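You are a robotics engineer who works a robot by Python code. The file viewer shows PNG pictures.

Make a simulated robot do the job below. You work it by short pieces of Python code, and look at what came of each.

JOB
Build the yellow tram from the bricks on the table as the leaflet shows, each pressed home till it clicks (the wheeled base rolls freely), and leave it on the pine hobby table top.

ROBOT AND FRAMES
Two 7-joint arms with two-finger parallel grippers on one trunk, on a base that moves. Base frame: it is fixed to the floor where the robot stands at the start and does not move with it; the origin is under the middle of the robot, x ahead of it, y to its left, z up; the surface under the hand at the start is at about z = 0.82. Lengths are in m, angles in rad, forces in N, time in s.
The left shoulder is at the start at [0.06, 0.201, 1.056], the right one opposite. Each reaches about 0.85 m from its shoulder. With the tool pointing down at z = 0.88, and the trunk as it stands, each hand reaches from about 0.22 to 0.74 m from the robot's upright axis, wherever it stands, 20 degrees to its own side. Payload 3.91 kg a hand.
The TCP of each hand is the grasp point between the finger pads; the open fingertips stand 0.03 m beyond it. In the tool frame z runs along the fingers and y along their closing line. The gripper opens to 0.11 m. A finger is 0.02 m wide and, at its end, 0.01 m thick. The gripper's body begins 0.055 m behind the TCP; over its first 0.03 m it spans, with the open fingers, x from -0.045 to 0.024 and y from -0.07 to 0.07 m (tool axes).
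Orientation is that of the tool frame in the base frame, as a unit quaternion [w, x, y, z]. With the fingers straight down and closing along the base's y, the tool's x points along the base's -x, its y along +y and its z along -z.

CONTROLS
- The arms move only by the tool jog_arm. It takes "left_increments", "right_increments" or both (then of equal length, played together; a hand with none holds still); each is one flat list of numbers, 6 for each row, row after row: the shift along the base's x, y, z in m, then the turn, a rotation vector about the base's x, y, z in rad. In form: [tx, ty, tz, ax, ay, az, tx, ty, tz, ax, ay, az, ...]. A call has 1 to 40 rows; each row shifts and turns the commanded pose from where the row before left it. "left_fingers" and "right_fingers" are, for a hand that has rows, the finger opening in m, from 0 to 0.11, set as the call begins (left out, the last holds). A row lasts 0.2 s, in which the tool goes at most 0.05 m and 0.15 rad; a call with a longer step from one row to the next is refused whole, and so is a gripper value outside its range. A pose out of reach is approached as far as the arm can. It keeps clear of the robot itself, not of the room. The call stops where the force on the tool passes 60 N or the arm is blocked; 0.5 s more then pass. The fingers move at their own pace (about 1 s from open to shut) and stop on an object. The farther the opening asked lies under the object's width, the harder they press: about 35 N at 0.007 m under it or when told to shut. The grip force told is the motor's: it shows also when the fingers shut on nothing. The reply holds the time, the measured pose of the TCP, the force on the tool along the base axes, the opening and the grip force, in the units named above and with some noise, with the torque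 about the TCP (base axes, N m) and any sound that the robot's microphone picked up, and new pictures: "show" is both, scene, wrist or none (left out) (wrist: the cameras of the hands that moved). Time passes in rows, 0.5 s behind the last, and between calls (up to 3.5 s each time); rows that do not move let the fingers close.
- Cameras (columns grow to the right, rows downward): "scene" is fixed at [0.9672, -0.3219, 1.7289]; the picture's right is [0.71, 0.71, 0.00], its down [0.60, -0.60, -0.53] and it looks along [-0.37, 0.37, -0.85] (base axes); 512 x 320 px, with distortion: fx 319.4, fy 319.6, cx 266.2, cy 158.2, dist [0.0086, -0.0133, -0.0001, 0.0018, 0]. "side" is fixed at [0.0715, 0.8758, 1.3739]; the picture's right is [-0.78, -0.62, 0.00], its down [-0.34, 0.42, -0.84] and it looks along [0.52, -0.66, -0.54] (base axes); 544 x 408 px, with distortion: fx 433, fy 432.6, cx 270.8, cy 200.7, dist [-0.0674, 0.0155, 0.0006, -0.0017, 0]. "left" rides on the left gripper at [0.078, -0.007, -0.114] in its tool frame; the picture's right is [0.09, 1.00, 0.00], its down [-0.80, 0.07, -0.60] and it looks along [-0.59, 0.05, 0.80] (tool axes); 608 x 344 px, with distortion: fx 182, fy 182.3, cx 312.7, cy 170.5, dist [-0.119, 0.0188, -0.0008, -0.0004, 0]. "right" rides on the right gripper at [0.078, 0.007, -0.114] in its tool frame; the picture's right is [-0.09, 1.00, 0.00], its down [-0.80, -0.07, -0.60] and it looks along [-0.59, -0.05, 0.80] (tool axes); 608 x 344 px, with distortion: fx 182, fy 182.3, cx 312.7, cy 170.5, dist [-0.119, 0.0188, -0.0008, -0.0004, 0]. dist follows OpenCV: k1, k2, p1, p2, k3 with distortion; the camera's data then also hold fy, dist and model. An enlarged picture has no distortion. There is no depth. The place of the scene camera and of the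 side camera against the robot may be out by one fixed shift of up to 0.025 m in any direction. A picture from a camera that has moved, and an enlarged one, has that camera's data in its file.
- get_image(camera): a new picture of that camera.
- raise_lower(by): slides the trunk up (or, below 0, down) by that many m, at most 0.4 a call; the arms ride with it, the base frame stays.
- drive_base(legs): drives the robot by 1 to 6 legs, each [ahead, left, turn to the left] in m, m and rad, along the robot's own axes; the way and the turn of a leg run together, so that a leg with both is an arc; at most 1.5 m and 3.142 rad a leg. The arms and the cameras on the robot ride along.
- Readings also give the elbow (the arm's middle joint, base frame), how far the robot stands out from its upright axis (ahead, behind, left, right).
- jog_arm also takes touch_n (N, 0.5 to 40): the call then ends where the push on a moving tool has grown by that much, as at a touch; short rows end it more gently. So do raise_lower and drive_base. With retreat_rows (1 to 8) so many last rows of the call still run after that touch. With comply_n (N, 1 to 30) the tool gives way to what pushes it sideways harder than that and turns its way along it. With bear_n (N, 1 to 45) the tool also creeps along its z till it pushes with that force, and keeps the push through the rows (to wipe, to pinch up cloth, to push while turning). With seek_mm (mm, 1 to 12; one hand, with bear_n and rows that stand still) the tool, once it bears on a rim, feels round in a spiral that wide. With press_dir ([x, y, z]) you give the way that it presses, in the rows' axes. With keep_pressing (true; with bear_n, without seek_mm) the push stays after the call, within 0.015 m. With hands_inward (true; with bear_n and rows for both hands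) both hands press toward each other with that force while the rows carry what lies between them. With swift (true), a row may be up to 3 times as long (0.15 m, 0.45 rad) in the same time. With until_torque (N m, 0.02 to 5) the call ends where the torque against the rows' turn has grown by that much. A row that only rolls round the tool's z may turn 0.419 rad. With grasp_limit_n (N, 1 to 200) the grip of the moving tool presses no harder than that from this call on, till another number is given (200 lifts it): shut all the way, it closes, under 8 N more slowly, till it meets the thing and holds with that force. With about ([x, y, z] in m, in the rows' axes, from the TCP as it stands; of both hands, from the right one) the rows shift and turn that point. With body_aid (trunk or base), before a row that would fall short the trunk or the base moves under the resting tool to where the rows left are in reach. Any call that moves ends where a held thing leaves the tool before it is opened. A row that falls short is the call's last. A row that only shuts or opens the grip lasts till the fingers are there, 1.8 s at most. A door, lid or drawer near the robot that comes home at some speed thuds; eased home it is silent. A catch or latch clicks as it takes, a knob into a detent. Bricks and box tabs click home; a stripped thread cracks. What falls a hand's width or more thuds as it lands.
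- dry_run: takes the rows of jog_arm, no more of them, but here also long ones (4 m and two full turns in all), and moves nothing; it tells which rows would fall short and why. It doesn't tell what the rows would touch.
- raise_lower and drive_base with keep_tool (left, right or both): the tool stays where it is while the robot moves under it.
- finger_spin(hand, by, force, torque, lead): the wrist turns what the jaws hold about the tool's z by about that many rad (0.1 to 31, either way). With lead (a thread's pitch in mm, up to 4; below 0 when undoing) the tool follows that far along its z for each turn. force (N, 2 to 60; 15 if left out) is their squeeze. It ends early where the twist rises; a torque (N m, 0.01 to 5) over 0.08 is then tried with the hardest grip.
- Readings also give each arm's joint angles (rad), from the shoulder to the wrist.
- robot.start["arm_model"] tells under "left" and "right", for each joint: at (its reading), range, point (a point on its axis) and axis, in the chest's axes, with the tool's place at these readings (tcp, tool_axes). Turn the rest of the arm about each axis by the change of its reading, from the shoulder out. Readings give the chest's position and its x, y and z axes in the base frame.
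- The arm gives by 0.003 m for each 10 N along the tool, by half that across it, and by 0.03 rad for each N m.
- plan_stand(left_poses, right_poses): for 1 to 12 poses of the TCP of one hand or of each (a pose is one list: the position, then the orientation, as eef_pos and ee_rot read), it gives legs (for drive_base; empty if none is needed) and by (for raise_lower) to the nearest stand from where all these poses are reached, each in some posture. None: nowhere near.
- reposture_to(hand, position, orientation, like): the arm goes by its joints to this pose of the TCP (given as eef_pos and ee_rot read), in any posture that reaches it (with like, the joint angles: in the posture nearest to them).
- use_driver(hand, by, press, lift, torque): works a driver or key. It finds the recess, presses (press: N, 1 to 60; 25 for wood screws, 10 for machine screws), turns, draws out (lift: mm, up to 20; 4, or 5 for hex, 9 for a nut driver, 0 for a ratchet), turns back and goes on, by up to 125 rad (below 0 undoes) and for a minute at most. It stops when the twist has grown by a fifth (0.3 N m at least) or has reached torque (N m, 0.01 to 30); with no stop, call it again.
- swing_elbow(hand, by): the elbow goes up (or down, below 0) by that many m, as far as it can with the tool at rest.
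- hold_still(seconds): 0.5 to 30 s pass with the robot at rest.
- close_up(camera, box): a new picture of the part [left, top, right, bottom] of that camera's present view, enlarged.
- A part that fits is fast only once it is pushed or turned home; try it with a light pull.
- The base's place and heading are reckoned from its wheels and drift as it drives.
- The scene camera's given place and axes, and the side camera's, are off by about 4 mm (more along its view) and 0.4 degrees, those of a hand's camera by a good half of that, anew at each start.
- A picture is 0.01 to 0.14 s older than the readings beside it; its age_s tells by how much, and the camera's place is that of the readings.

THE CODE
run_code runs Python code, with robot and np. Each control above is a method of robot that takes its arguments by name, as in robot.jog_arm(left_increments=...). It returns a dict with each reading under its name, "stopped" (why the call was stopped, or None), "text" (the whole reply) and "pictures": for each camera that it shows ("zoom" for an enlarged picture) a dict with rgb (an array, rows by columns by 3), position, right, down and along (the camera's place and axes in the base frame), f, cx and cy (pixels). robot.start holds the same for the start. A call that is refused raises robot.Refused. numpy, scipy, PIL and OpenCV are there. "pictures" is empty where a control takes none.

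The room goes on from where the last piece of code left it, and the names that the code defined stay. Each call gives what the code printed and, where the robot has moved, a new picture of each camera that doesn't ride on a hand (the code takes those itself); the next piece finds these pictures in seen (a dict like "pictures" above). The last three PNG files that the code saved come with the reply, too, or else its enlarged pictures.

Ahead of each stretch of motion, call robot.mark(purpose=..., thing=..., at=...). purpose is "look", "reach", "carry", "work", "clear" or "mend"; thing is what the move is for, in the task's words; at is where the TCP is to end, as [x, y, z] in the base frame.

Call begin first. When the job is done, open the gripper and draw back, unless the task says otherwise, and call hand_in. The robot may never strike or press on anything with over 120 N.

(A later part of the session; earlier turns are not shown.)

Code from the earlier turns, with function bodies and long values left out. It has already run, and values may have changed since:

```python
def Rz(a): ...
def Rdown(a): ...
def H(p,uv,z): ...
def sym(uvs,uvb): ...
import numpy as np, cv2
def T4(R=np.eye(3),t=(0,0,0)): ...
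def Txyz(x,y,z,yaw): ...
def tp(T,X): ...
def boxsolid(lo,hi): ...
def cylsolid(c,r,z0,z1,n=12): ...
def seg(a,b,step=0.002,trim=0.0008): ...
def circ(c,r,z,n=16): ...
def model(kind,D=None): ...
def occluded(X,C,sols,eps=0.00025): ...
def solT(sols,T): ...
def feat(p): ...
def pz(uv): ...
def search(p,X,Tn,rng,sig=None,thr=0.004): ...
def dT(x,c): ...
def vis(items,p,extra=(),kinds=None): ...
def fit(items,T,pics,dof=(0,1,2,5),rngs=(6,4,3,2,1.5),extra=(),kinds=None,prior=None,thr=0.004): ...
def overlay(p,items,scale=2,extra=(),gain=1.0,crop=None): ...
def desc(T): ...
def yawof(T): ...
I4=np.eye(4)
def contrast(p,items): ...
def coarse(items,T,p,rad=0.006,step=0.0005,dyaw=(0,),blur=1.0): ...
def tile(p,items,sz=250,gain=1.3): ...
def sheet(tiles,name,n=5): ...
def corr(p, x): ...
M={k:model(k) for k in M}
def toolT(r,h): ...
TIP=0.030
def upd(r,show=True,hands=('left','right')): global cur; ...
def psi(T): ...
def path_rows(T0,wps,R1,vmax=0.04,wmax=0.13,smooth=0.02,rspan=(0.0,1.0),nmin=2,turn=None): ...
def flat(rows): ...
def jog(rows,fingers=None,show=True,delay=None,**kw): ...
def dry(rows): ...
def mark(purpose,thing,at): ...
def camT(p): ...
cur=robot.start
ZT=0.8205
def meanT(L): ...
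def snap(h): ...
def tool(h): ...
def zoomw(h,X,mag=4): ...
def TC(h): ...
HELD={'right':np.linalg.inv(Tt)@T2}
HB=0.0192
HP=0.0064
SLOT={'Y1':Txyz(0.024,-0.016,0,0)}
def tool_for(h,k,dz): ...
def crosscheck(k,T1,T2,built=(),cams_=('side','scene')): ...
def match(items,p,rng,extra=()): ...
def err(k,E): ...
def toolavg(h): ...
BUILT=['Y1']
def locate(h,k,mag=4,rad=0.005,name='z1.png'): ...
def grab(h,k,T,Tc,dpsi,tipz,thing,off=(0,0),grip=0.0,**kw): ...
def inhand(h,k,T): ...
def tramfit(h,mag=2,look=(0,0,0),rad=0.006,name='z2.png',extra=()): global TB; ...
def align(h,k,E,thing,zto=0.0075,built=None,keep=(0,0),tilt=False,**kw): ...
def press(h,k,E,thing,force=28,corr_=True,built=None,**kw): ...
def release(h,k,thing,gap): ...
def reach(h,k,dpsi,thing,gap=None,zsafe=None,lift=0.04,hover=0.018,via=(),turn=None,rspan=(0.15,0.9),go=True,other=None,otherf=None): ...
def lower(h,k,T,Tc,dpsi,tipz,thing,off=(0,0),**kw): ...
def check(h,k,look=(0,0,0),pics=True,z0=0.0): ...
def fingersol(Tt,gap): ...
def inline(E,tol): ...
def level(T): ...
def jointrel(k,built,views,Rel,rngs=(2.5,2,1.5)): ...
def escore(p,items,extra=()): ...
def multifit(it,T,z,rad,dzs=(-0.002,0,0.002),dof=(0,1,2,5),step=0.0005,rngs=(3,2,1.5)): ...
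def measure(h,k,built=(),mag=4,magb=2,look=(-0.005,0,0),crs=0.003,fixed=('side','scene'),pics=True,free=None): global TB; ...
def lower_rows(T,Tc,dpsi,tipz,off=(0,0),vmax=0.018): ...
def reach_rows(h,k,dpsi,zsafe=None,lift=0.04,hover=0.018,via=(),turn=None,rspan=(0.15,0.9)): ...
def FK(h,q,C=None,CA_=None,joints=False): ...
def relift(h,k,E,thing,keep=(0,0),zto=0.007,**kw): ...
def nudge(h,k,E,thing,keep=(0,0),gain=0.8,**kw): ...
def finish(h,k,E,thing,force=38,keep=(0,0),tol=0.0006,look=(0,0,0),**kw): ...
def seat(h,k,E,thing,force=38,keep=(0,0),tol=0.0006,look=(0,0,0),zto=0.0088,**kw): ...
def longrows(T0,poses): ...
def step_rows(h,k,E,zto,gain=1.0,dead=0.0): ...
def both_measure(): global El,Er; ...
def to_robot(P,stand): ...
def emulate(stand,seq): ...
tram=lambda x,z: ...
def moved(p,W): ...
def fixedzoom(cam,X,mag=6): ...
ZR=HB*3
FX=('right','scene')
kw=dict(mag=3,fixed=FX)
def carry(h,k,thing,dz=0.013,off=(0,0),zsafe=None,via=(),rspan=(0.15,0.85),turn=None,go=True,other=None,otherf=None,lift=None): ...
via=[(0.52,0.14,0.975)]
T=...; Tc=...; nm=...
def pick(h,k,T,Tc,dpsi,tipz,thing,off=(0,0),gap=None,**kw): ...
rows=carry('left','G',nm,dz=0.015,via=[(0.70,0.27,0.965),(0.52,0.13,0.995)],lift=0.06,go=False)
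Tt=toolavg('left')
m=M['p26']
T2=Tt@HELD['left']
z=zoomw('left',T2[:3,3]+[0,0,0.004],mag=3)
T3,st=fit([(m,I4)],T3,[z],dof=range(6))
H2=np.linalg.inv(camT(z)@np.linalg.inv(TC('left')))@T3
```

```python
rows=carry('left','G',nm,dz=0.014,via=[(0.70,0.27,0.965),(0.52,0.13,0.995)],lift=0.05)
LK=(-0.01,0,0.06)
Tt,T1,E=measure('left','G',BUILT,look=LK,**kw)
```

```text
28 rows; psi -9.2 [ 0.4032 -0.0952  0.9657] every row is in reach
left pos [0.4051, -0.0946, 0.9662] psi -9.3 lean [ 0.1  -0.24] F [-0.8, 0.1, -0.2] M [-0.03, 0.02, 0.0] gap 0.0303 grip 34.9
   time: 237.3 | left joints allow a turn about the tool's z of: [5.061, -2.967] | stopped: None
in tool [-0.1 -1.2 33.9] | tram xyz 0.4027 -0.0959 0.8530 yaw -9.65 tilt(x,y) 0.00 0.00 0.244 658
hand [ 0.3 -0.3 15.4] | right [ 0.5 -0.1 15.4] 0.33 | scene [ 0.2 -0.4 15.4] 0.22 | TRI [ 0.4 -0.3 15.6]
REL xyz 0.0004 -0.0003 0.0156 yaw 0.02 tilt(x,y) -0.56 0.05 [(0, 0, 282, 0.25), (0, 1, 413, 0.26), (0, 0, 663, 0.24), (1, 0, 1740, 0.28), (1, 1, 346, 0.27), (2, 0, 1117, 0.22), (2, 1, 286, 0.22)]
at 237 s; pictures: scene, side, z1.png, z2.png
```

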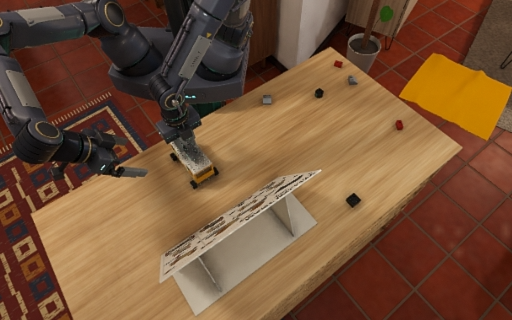

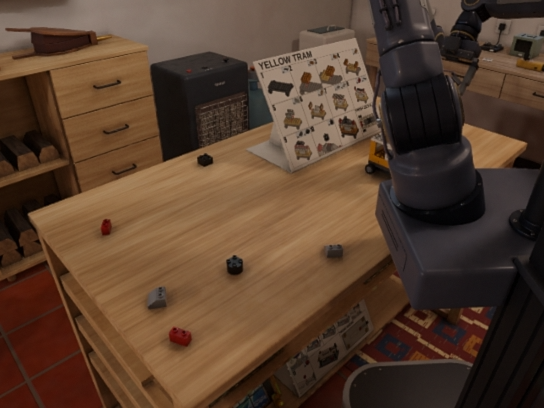

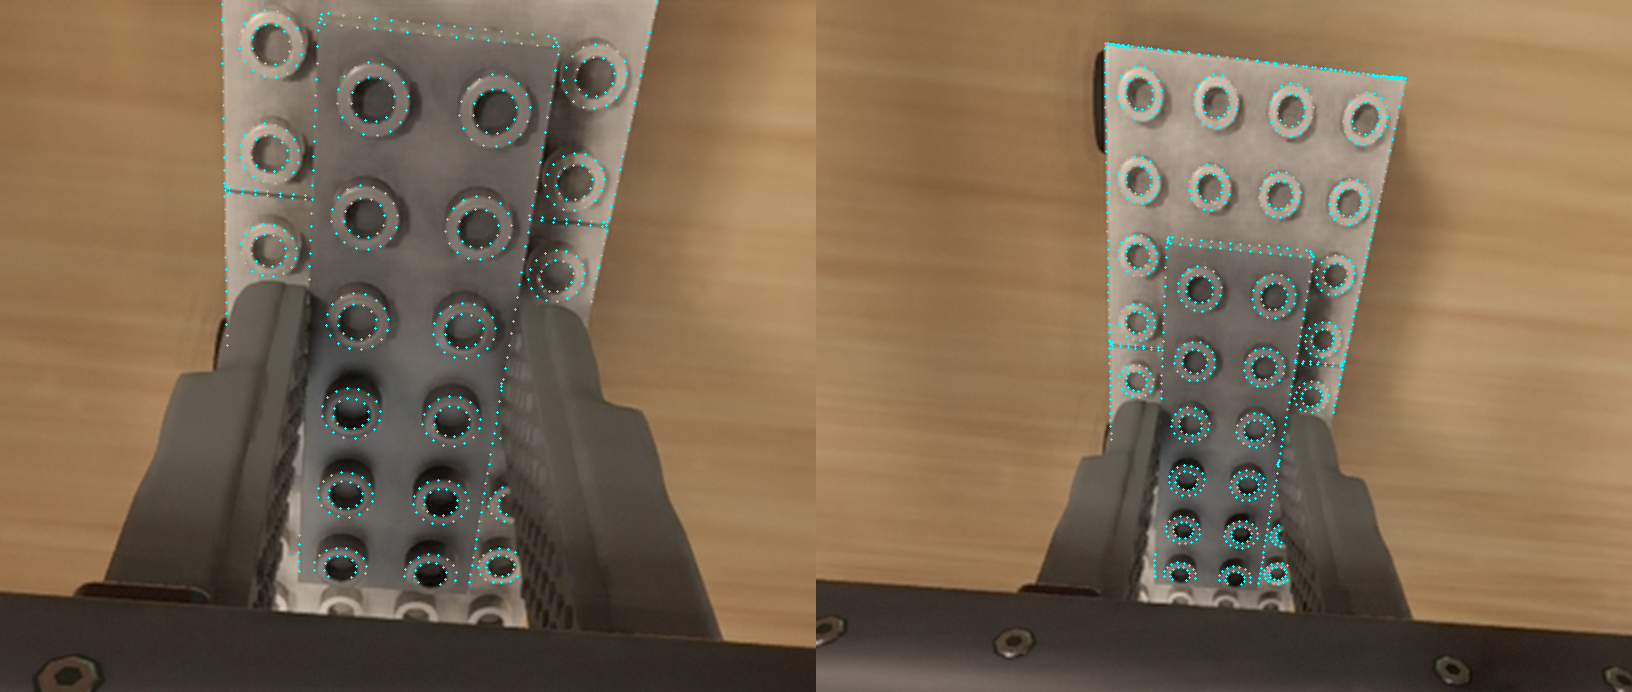

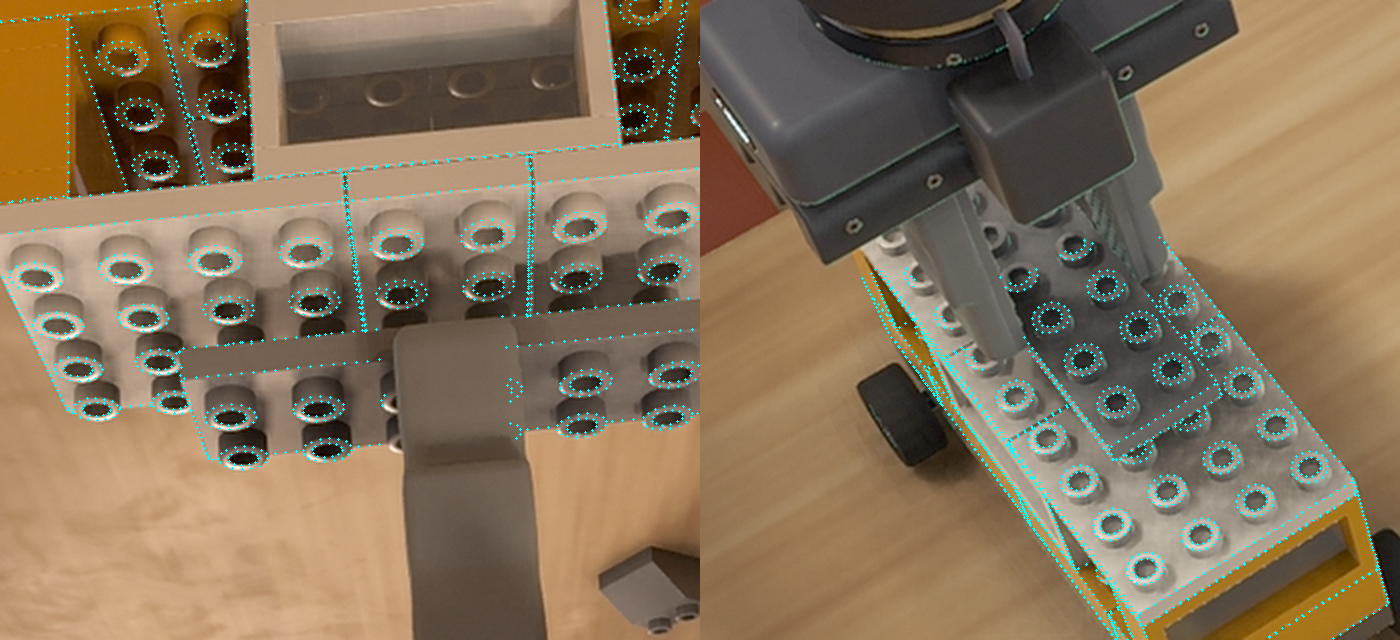

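```python
Tt,T1,E=seat('left','G',E,nm,force=38,look=LK,zto=0.008,**kw)
```

```text
left pos [0.4042, -0.0943, 0.9592] psi -9.3 lean [ 0.1  -0.24] F [-0.6, -0.5, -0.3] M [-0.02, 0.01, 0.0] gap 0.0303 grip 35.0
   time: 238.1 | left joints allow a turn about the tool's z of: [5.061, -2.967] | stopped: None
in tool [-0.  -1.2 33.8] | tram xyz 0.4041 -0.0956 0.8523 yaw -9.63 tilt(x,y) 0.00 0.00 0.229 639
hand [0.3 0.3 8.1] | right [0.6 0.2 8.1] 0.30 | scene [-0.2  0.3  8.1] 0.23 | TRI [0.3 0.2 8.3]
REL xyz 0.0004 0.0002 0.0081 yaw 0.03 tilt(x,y) -0.63 0.05 [(0, 0, 263, 0.26), (0, 1, 406, 0.28), (0, 0, 654, 0.23), (1, 0, 1751, 0.25), (1, 1, 346, 0.29), (2, 0, 1096, 0.22), (2, 1, 287, 0.35)]
left pos [0.4025, -0.0949, 0.951] psi -9.4 lean [ 0.1  -0.24] F [0.1, -0.9, 1.4] M [0.03, 0.03, -0.01] gap 0.0303 grip 34.3
   time: 241.3 | left joints allow a turn about the tool's z of: [5.061, -2.967] | heard: click | stopped in row 14 (left hand): the force on the tool changed by as much as was asked; the commanded pose now lies on the row's line, as far along as the tool got | stopped: stopped in row 14 (left hand): the force on the tool changed by as much as was asked; the commanded pose now lies on the row's line, as far along as the tool got
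in tool [-0.3 -1.  33.8] | tram xyz 0.4040 -0.0958 0.8525 yaw -9.60 tilt(x,y) 0.00 0.00 0.238 621
hand [-0.   0.1 -0. ] | right [ 0.1  0.2 -0. ] 0.24 | scene [-0.  0. -0.] 0.21 | TRI [0.  0.1 0. ]
REL xyz 0.0000 0.0000 0.0000 yaw -0.05 tilt(x,y) -0.16 -0.04 [(0, 0, 246, 0.28), (0, 1, 413, 0.27), (0, 0, 699, 0.21), (1, 0, 1848, 0.28), (1, 1, 346, 0.22), (2, 0, 1072, 0.22), (2, 1, 283, 0.26)]
at 242 s; pictures: scene, side, z1.png, z2.png
```

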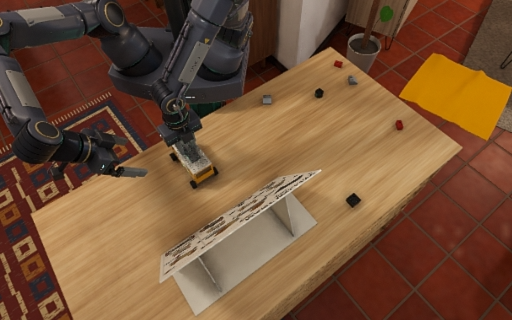

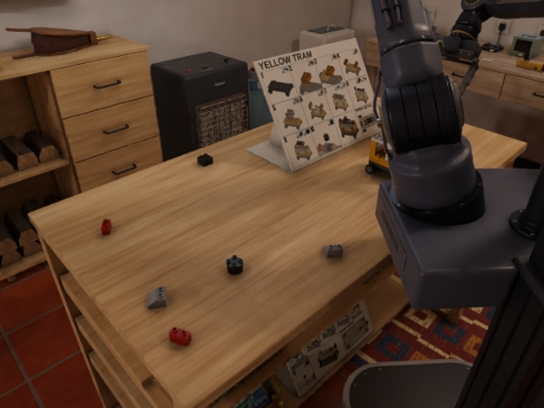

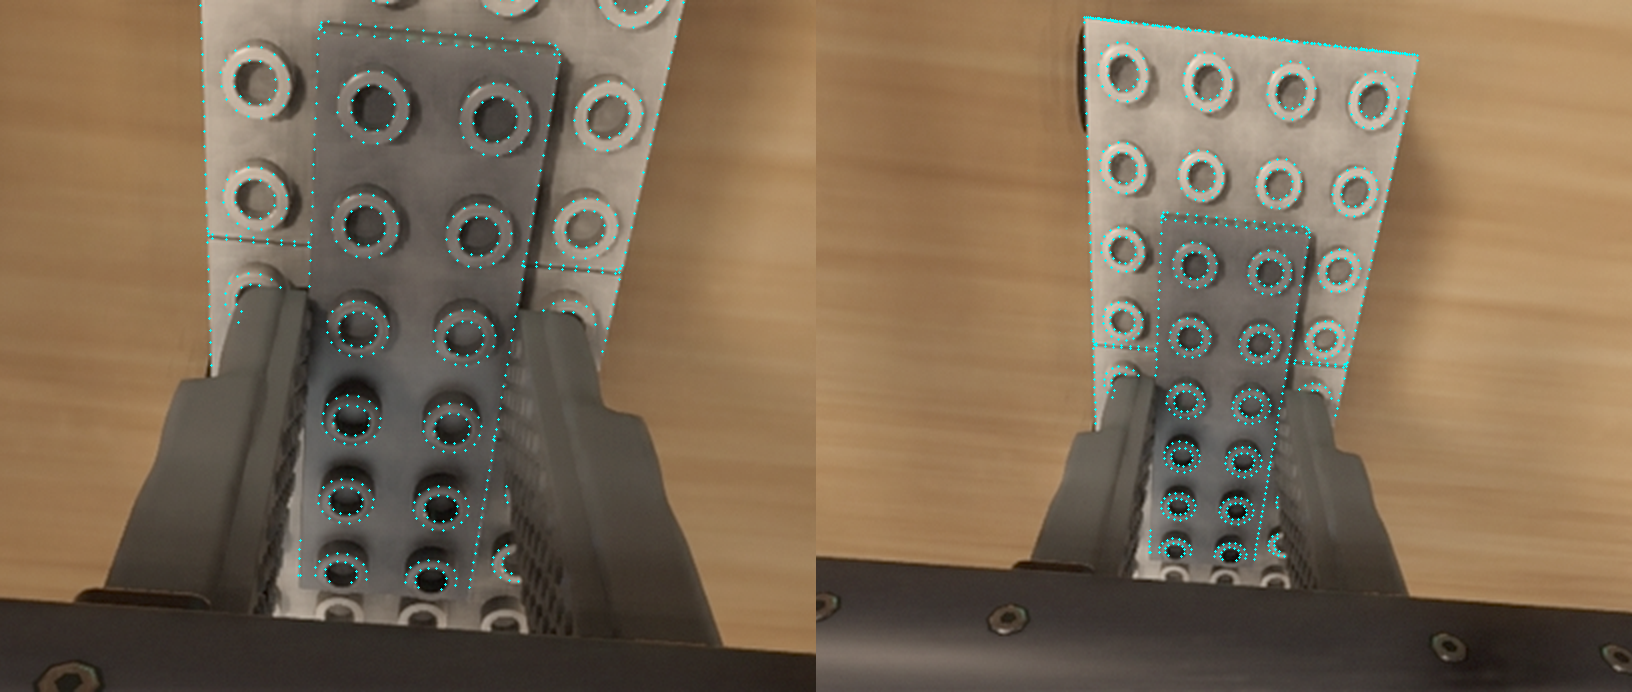

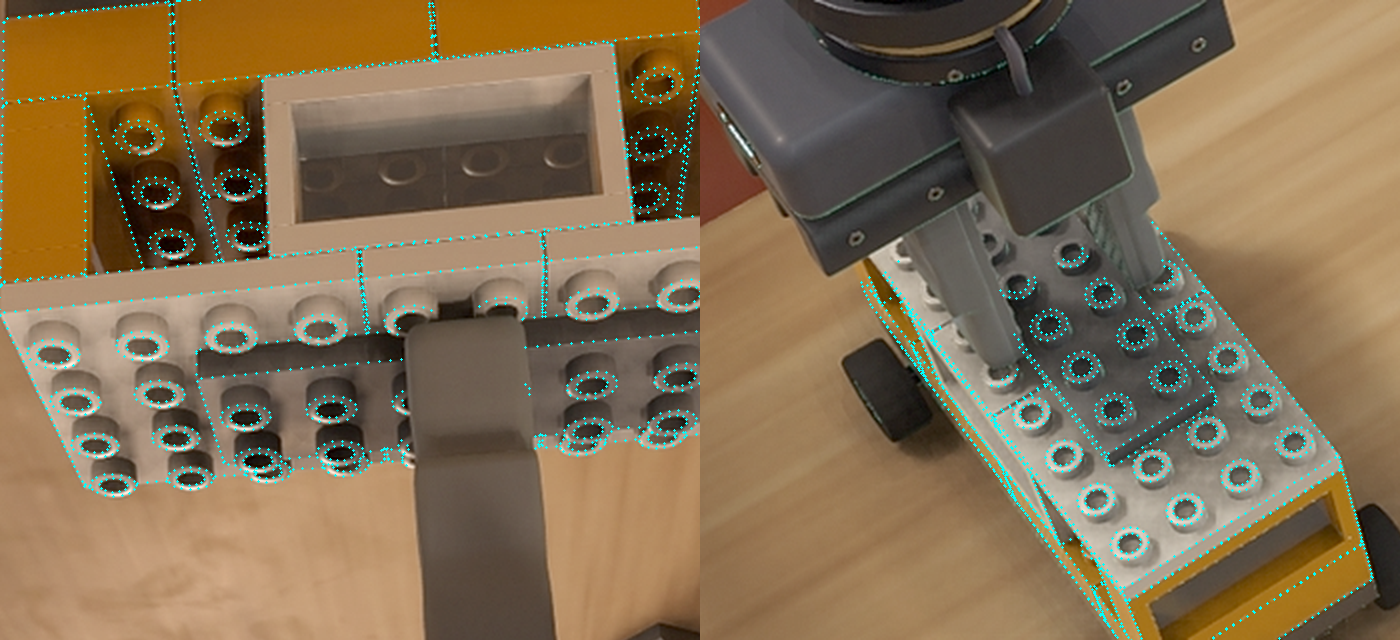

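```python
via=[(0.52,0.14,0.98)]
rows=reach_rows('left','R2',np.pi/2,lift=0.04,via=via); t=dry({'left':rows}); print(len(rows),t)
if t.startswith('every row'):
    release('left','G',nm,0.04)
    nm='first red 1x2 brick'
    T,Tc=reach('left','R2',np.pi/2,nm,gap=0.055,lift=0.04,via=via)
```

```text
24 every row is in reach
24 rows [0.8133 0.5097 0.8917] every row is in reach
left pos [0.8156, 0.5093, 0.8903] psi 46.1 lean [-0.36 -0.03] F [-0.7, 0.4, 0.1] M [0.01, 0.01, 0.01] gap 0.0555 grip 0.0
   time: 247.7 | left joints allow a turn about the tool's z of: [3.491, -2.967] | stopped: None
R2 xyz 0.8143 0.5094 0.8197 yaw -44.29 tilt(x,y) 0.00 0.00 0.228 143 was [0.8133 0.5097]
at 248 s; pictures: scene, side, z1.png
```

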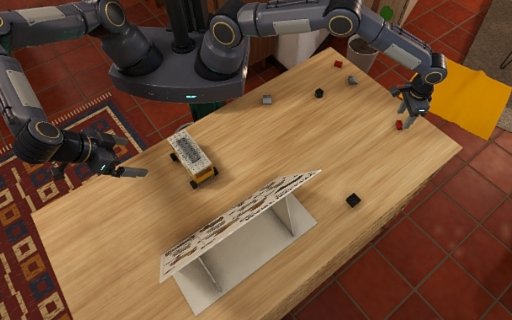

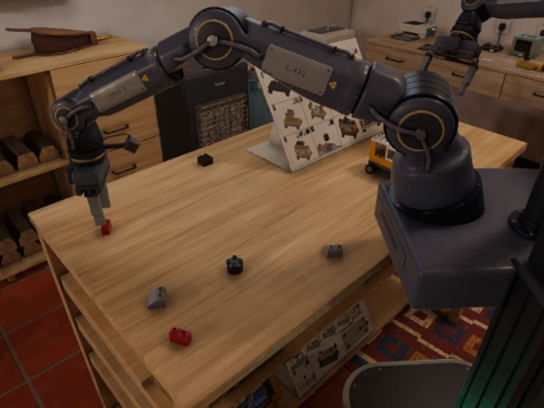

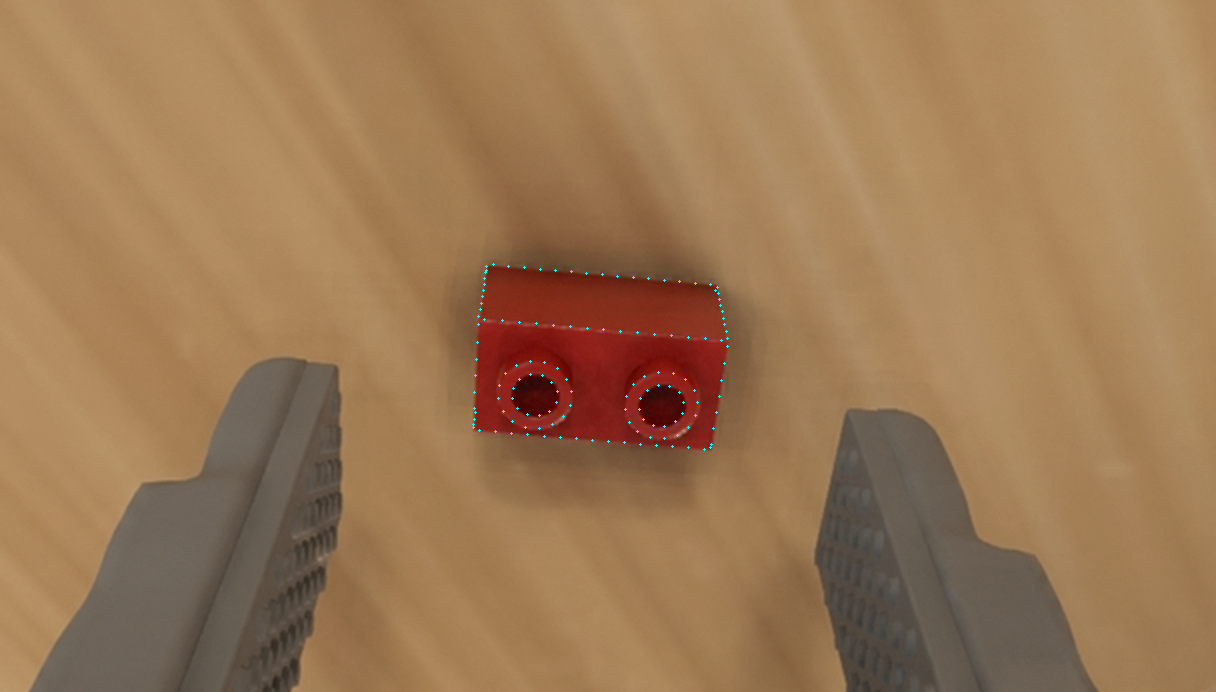

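```python
T2=pick('left','R2',T,Tc,np.pi/2,0.0068,nm)
rows=carry('left','R2',nm,dz=0.014,via=[(0.68,0.33,0.965),(0.53,0.13,1.0)],lift=0.05,go=False)
```

```text
left pos [0.813, 0.5085, 0.8578] psi 45.9 lean [0.11 0.04] F [1.0, 0.1, 0.4] M [0.01, 0.0, 0.05] gap 0.0555 grip 0.0
   time: 249.9 | left joints allow a turn about the tool's z of: [3.491, -2.967] | stopped: None
left pos [0.8131, 0.5083, 0.8579] psi 45.6 lean [0.21 0.09] F [0.7, -0.2, 1.5] M [0.04, 0.0, -0.03] gap 0.0305 grip 35.3
   time: 250.9 | left joints allow a turn about the tool's z of: [3.491, -2.967] | stopped: None
held xyz 0.8147 0.5082 0.8205 yaw -44.20 tilt(x,y) 0.00 0.00 0.275 | in tool [-2.1 -1.1 37.8] tilt [-0.24 -0.24]
26 rows; psi -9.6 [ 0.4727 -0.1061  0.9681] every row is in reach
at 251 s; pictures: scene, side, z1.png
```

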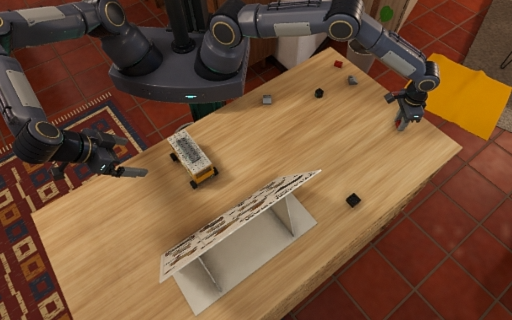

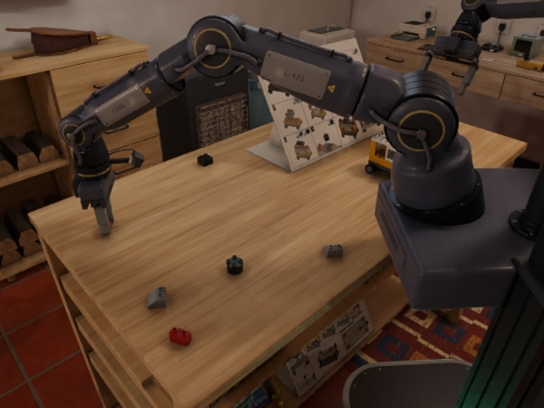

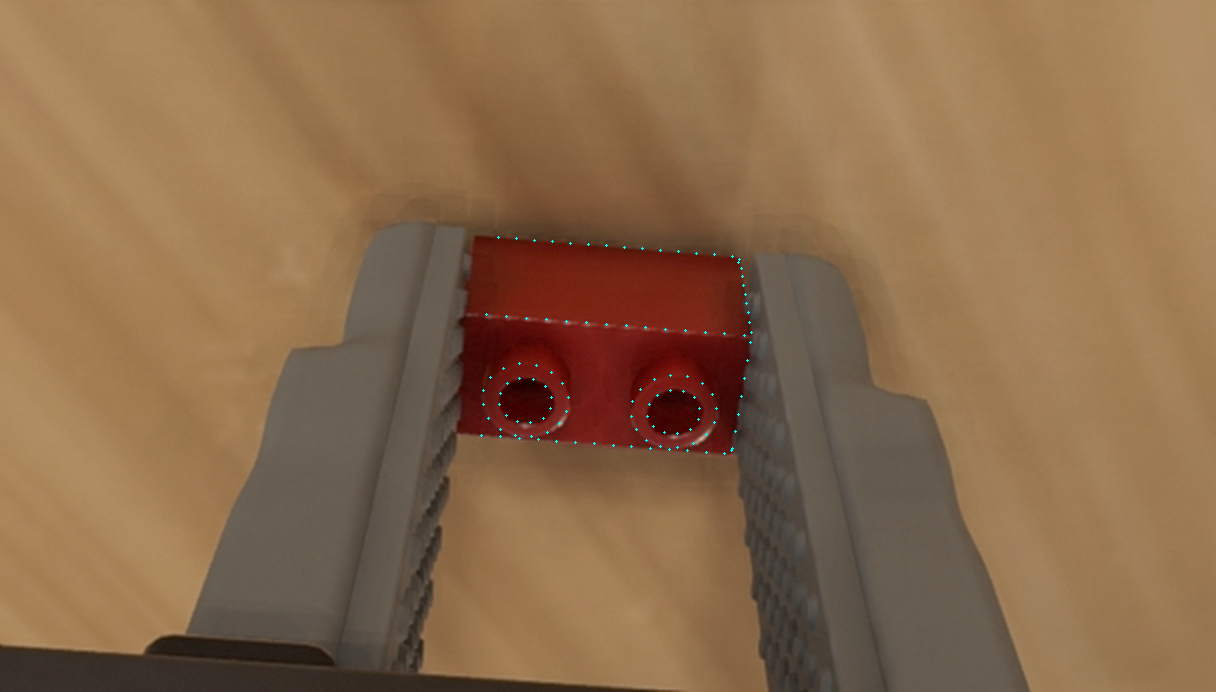

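```python
rows=carry('left','R2',nm,dz=0.014,via=[(0.68,0.33,0.965),(0.53,0.13,1.0)],lift=0.05)
LK=(0.03,0,0.06); kw=dict(mag=4,fixed=FX)
Tt,T1,E=measure('left','R2',BUILT,look=LK,**kw)
```

```text
26 rows; psi -9.6 [ 0.4727 -0.1061  0.9681] every row is in reach
left pos [0.473, -0.106, 0.9687] psi -9.6 lean [0.12 0.1 ] F [-0.3, -0.1, 0.8] M [-0.03, 0.05, 0.02] gap 0.0305 grip 35.0
   time: 257.2 | left joints allow a turn about the tool's z of: [4.712, -2.967] | stopped: None
in tool [-1.9 -1.2 37.6] | tram xyz 0.4030 -0.0959 0.8521 yaw -9.57 tilt(x,y) 0.00 0.00 0.183 1045
hand [-0.7 -0.3 14.3] | scene [-0.5 -0.6 14.3] 0.24 | TRI [-0.6 -0.5 14.5]
REL xyz -0.0006 -0.0004 0.0145 yaw -0.22 tilt(x,y) 0.11 0.37 [(0, 0, 250, 0.36), (0, 1, 112, 0.35), (0, 0, 1055, 0.2), (1, 0, 1450, 0.26), (1, 1, 24, 0.19), (2, 0, 642, 0.22), (2, 1, 50, 0.25)]
at 257 s; pictures: scene, side, z1.png, z2.png
```

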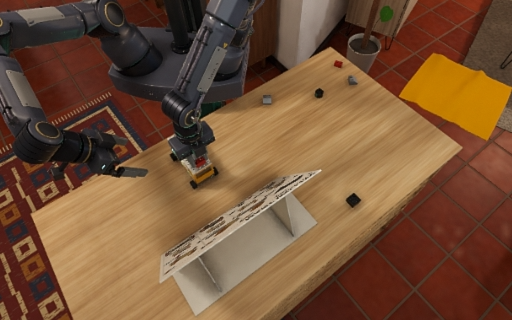

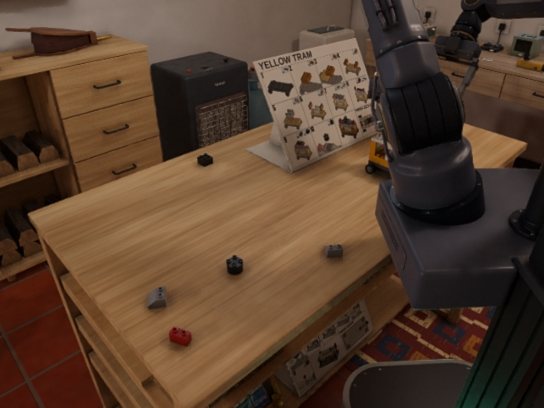

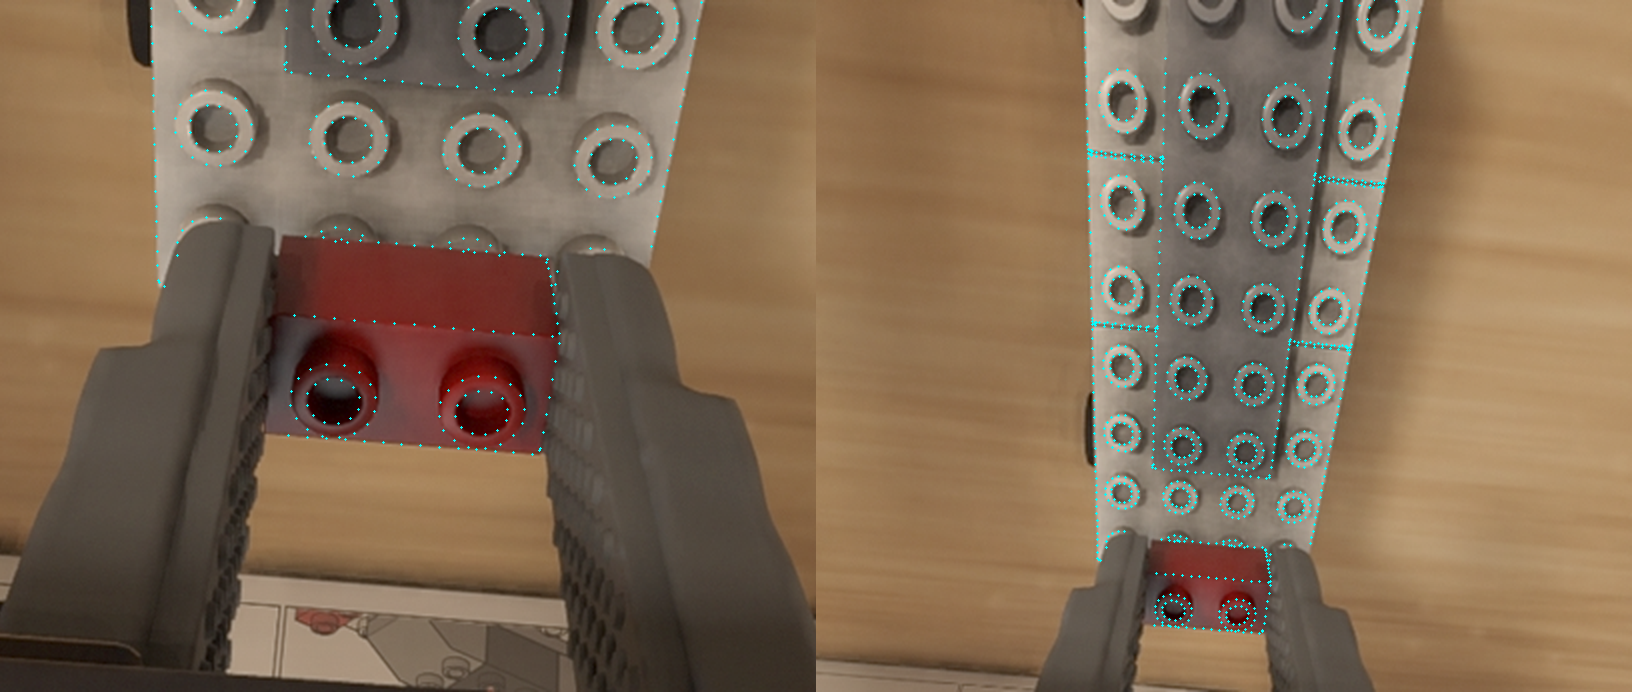

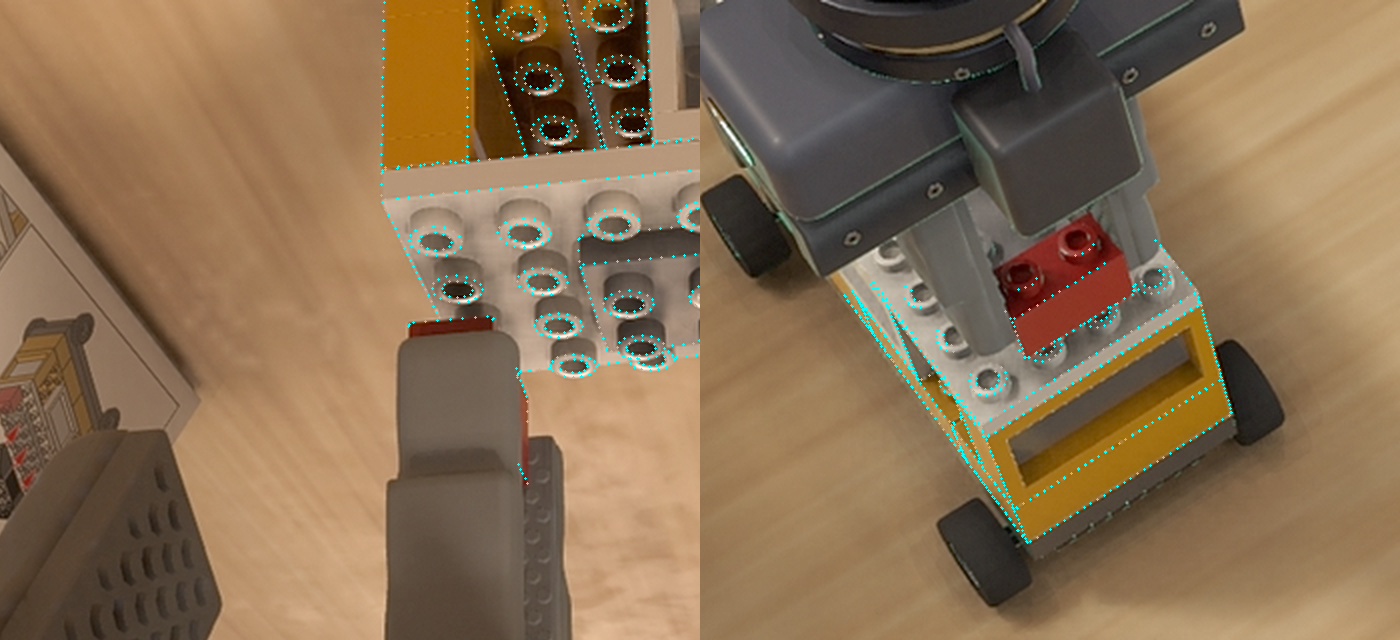

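```python
Tt,T1,E=seat('left','R2',E,nm,force=18,look=LK,zto=0.008,**kw)
```

```text
left pos [0.4728, -0.1063, 0.962] psi -9.6 lean [0.25 0.21] F [0.3, 0.7, -0.5] M [0.0, -0.03, 0.0] gap 0.0305 grip 34.8
   time: 258.1 | left joints allow a turn about the tool's z of: [4.712, -2.967] | stopped: None
in tool [-2.  -0.8 37.8] | tram xyz 0.4025 -0.0962 0.8513 yaw -9.61 tilt(x,y) 0.00 0.00 0.195 1010
hand [-0.6 -0.1  7.4] | scene [-0.1 -0.6  7.4] 0.23 | TRI [-0.3 -0.4  7.9]
REL xyz -0.0002 -0.0002 0.0078 yaw -0.01 tilt(x,y) 0.73 0.56 [(0, 0, 261, 0.37), (0, 1, 109, 0.38), (0, 0, 1008, 0.2), (1, 0, 1510, 0.27), (1, 1, 28, 0.1), (2, 0, 567, 0.23), (2, 1, 52, 0.25)]
left pos [0.4738, -0.1061, 0.9546] psi -9.8 lean [ 0.45 -0.15] F [0.1, 0.8, 1.2] M [0.01, -0.01, 0.04] gap 0.0305 grip 35.0
   time: 260.6 | left joints allow a turn about the tool's z of: [4.712, -2.967] | heard: click | stopped in row 10 (left hand): the force on the tool changed by as much as was asked; the commanded pose now lies on the row's line, as far along as the tool got | stopped: stopped in row 10 (left hand): the force on the tool changed by as much as was asked; the commanded pose now lies on the row's line, as far along as the tool got
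in tool [-1.9 -1.1 37.5] | tram xyz 0.4041 -0.0959 0.8533 yaw -9.69 tilt(x,y) 0.00 0.00 0.196 982
hand [-0.2 -0.1  0.3] | scene [ 0.1 -0.1  0.3] 0.16 | TRI [-0.1 -0.1  0.3]
REL xyz -0.0000 -0.0001 0.0003 yaw -0.12 tilt(x,y) 0.24 0.14 [(0, 0, 279, 0.37), (0, 1, 114, 0.35), (0, 0, 978, 0.21), (1, 0, 1568, 0.28), (1, 1, 24, 0.17), (2, 0, 538, 0.22), (2, 1, 51, 0.13)]
at 261 s; pictures: scene, side, z1.png, z2.png
```

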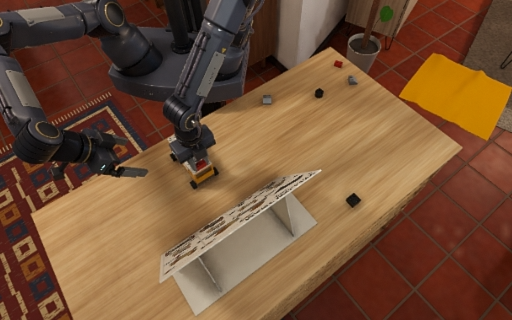

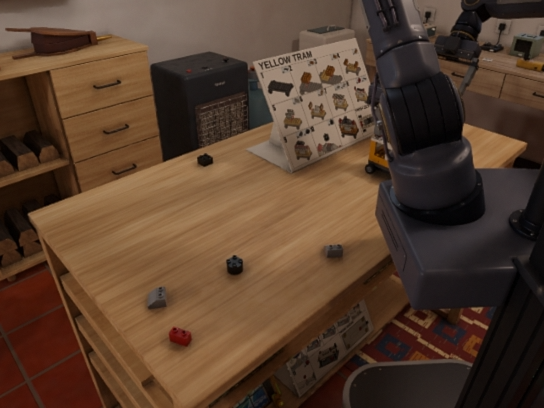

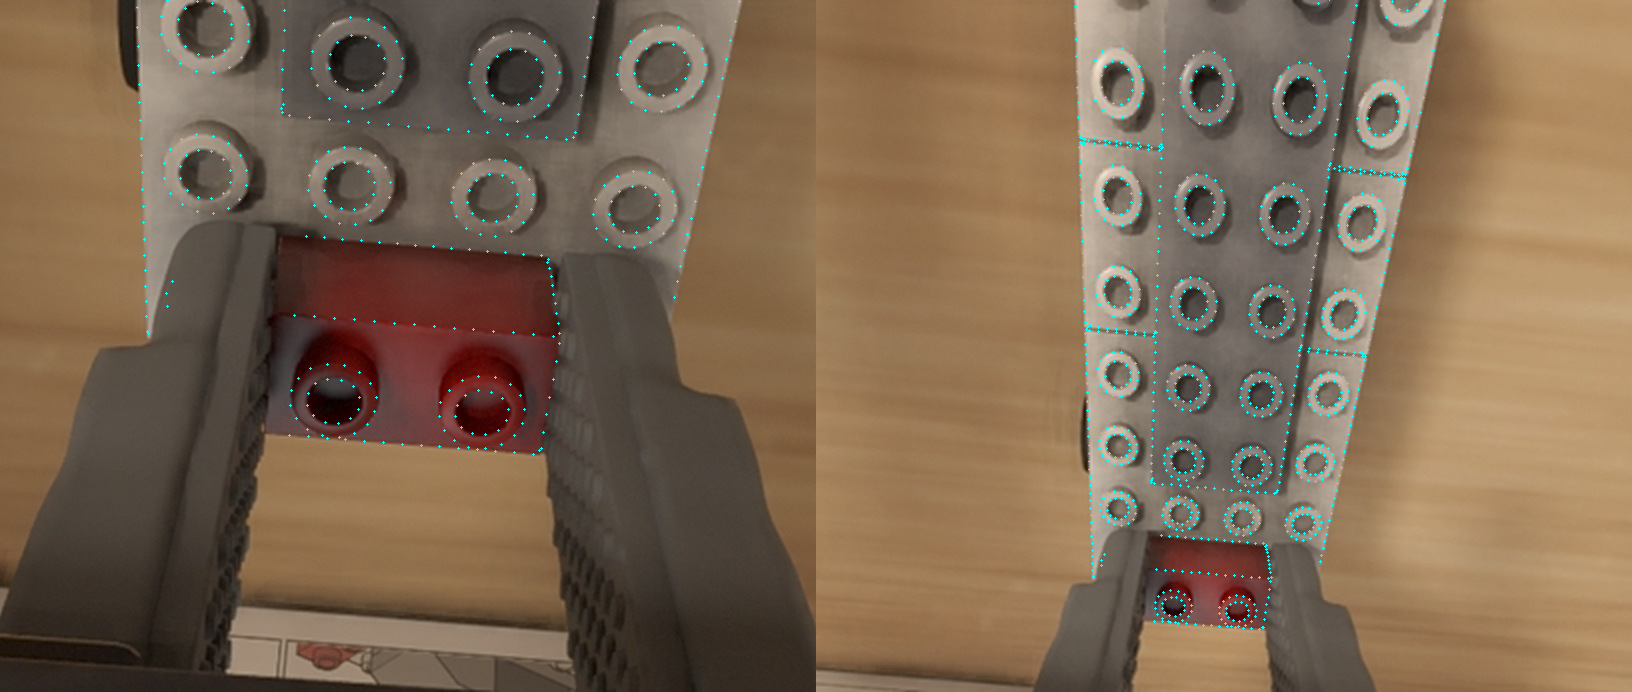

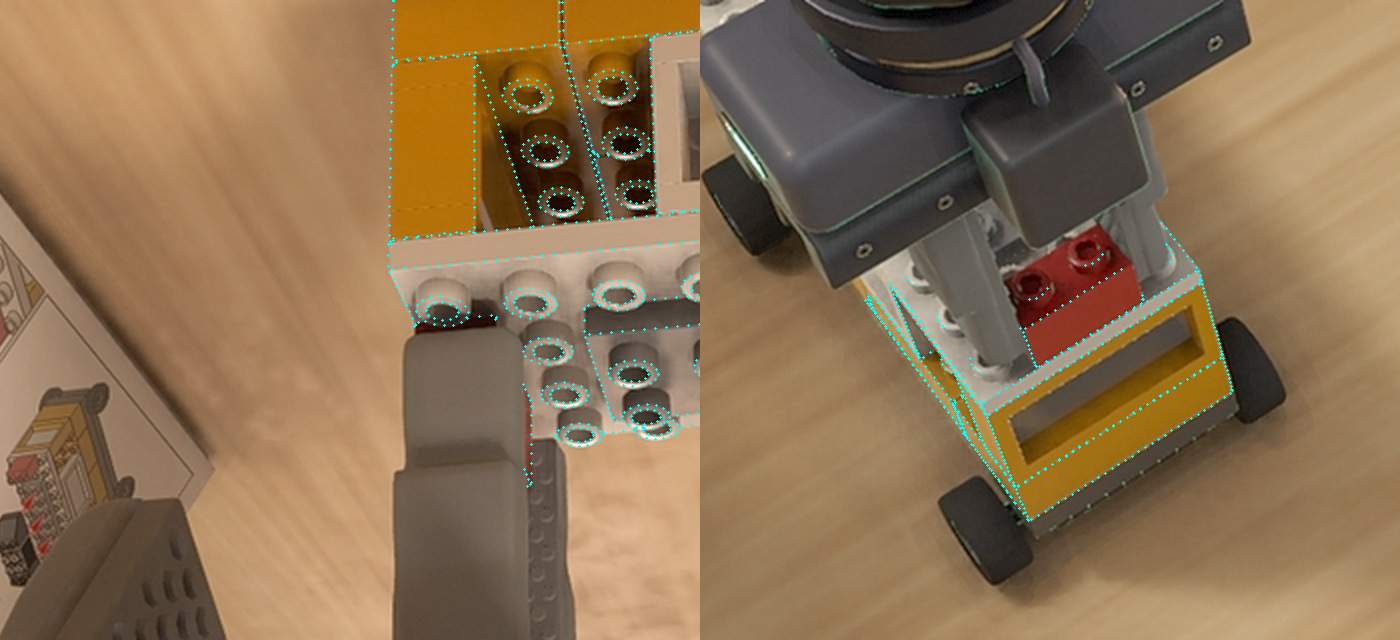

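```python
for via in [[(0.56,0.15,1.0),(0.60,0.45,0.97)],[(0.55,0.15,1.0),(0.62,0.45,0.98)]]:
    rows=reach_rows('left','R1',-np.pi/2,lift=0.045,via=via); t=dry({'left':rows}); print(len(rows),t)
    if t.startswith('every row'): break
if t.startswith('every row'):
    release('left','R2',nm,0.055)
    nm='second red 1x2 brick'
    T,Tc=reach('left','R1',-np.pi/2,nm,lift=0.045,via=via)
```

```text
26 every row is in reach
26 rows [0.4711 0.616  0.8917] every row is in reach
left pos [0.4715, 0.6172, 0.8898] psi -73.3 lean [ 0.25 -0.04] F [-0.2, 0.0, -0.2] M [-0.03, 0.0, 0.02] gap 0.0557 grip 0.0
   time: 267.9 | left joints allow a turn about the tool's z of: [0.524, -6.109] | stopped: None
R1 xyz 0.4708 0.6160 0.8205 yaw 16.65 tilt(x,y) 0.00 0.00 0.415 141 was [0.4711 0.616 ]
at 268 s; pictures: scene, side, z1.png
```

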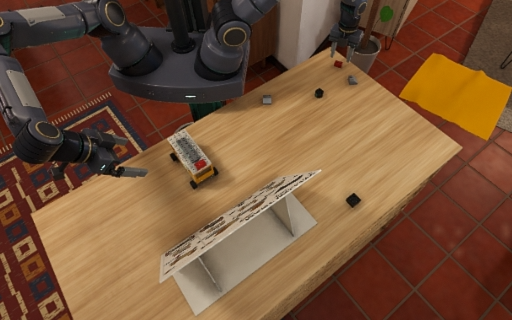

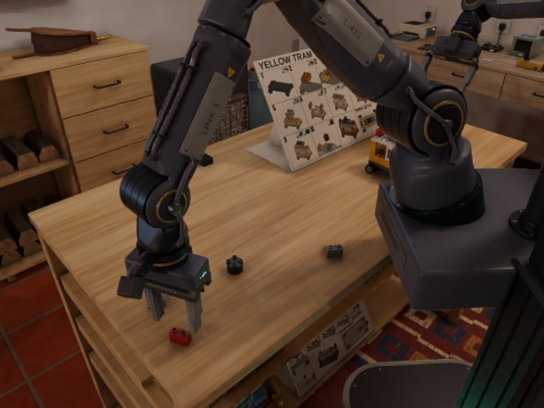

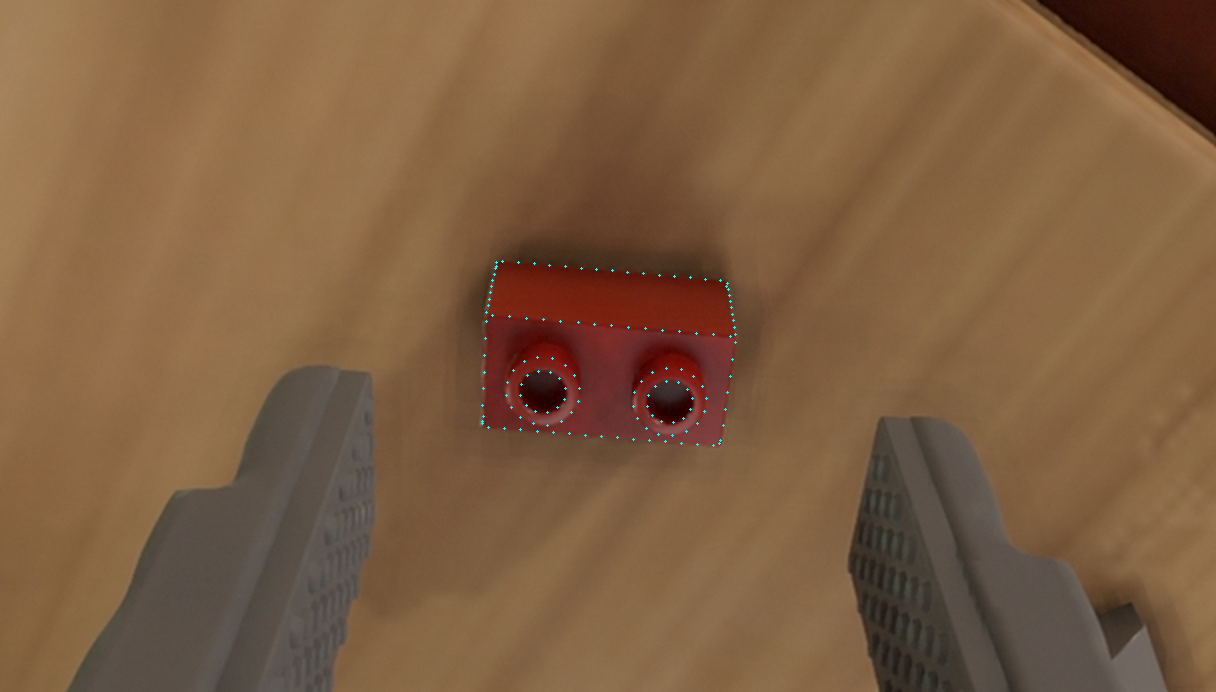

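```python
T2=pick('left','R1',T,Tc,-np.pi/2,0.007,nm)
via=[(0.59,0.45,0.97),(0.55,0.15,1.0)]
rows=carry('left','R1',nm,dz=0.014,via=via,lift=0.055,go=False)
```

```text
left pos [0.468, 0.6177, 0.8566] psi -73.3 lean [ 0.25 -0.04] F [0.3, -0.1, 0.4] M [-0.02, 0.0, -0.02] gap 0.0557 grip 0.0
   time: 269.2 | left joints allow a turn about the tool's z of: [0.698, -6.283] | stopped: None
left pos [0.4694, 0.6171, 0.8576] psi -73.2 lean [-0.32 -0.05] F [0.3, 0.0, 1.0] M [-0.02, 0.01, -0.05] gap 0.0305 grip 34.8
   time: 270.4 | left joints allow a turn about the tool's z of: [0.698, -6.283] | stopped: None
held xyz 0.4682 0.6165 0.8219 yaw 16.41 tilt(x,y) 0.00 0.00 0.385 | in tool [ 0.1 -1.1 36.8] tilt [ 0.08 -0.35]
29 rows; psi -9.1 [ 0.3334 -0.0826  0.9682] every row is in reach
at 270 s; pictures: scene, side, z1.png
```

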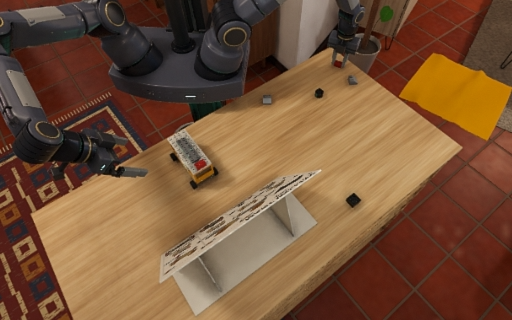

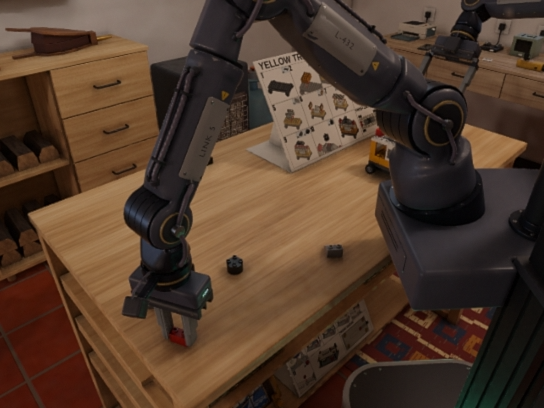

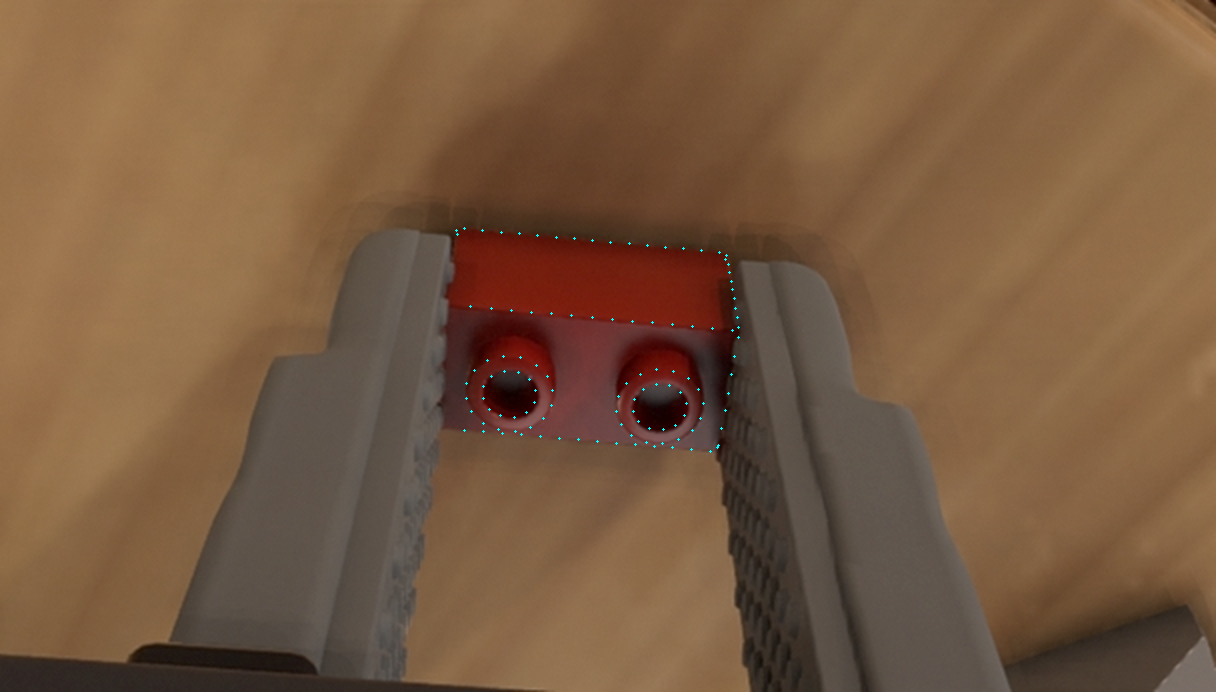

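```python
rows=carry('left','R1',nm,dz=0.014,via=via,lift=0.055)
LK=(-0.05,0,0.05)
Tt,T1,E=measure('left','R1',BUILT,look=LK,**kw)
```

```text
29 rows; psi -9.1 [ 0.3334 -0.0826  0.9682] every row is in reach
left pos [0.3339, -0.0836, 0.9674] psi -9.4 lean [0.35 0.09] F [0.6, 0.0, -0.1] M [0.01, 0.0, 0.0] gap 0.0305 grip 34.7
   time: 277.2 | left joints allow a turn about the tool's z of: [5.236, -2.793] | stopped: None
in tool [ 0.1 -1.3 36.7] | tram xyz 0.4038 -0.0962 0.8524 yaw -9.71 tilt(x,y) 0.00 0.00 0.248 518
hand [ 1.  -0.9 13.7] | scene [ 0.9 -0.  13.7] 0.41 | TRI [ 0.9 -0.5 14.3]
REL xyz 0.0008 -0.0006 0.0143 yaw -0.40 tilt(x,y) -0.07 0.79 [(0, 0, 525, 0.3), (0, 1, 112, 0.3), (0, 0, 509, 0.27), (1, 0, 1471, 0.25), (1, 1, 27, 0.14), (2, 0, 1378, 0.19), (2, 1, 102, 0.49)]
at 277 s; pictures: scene, side, z1.png, z2.png
```

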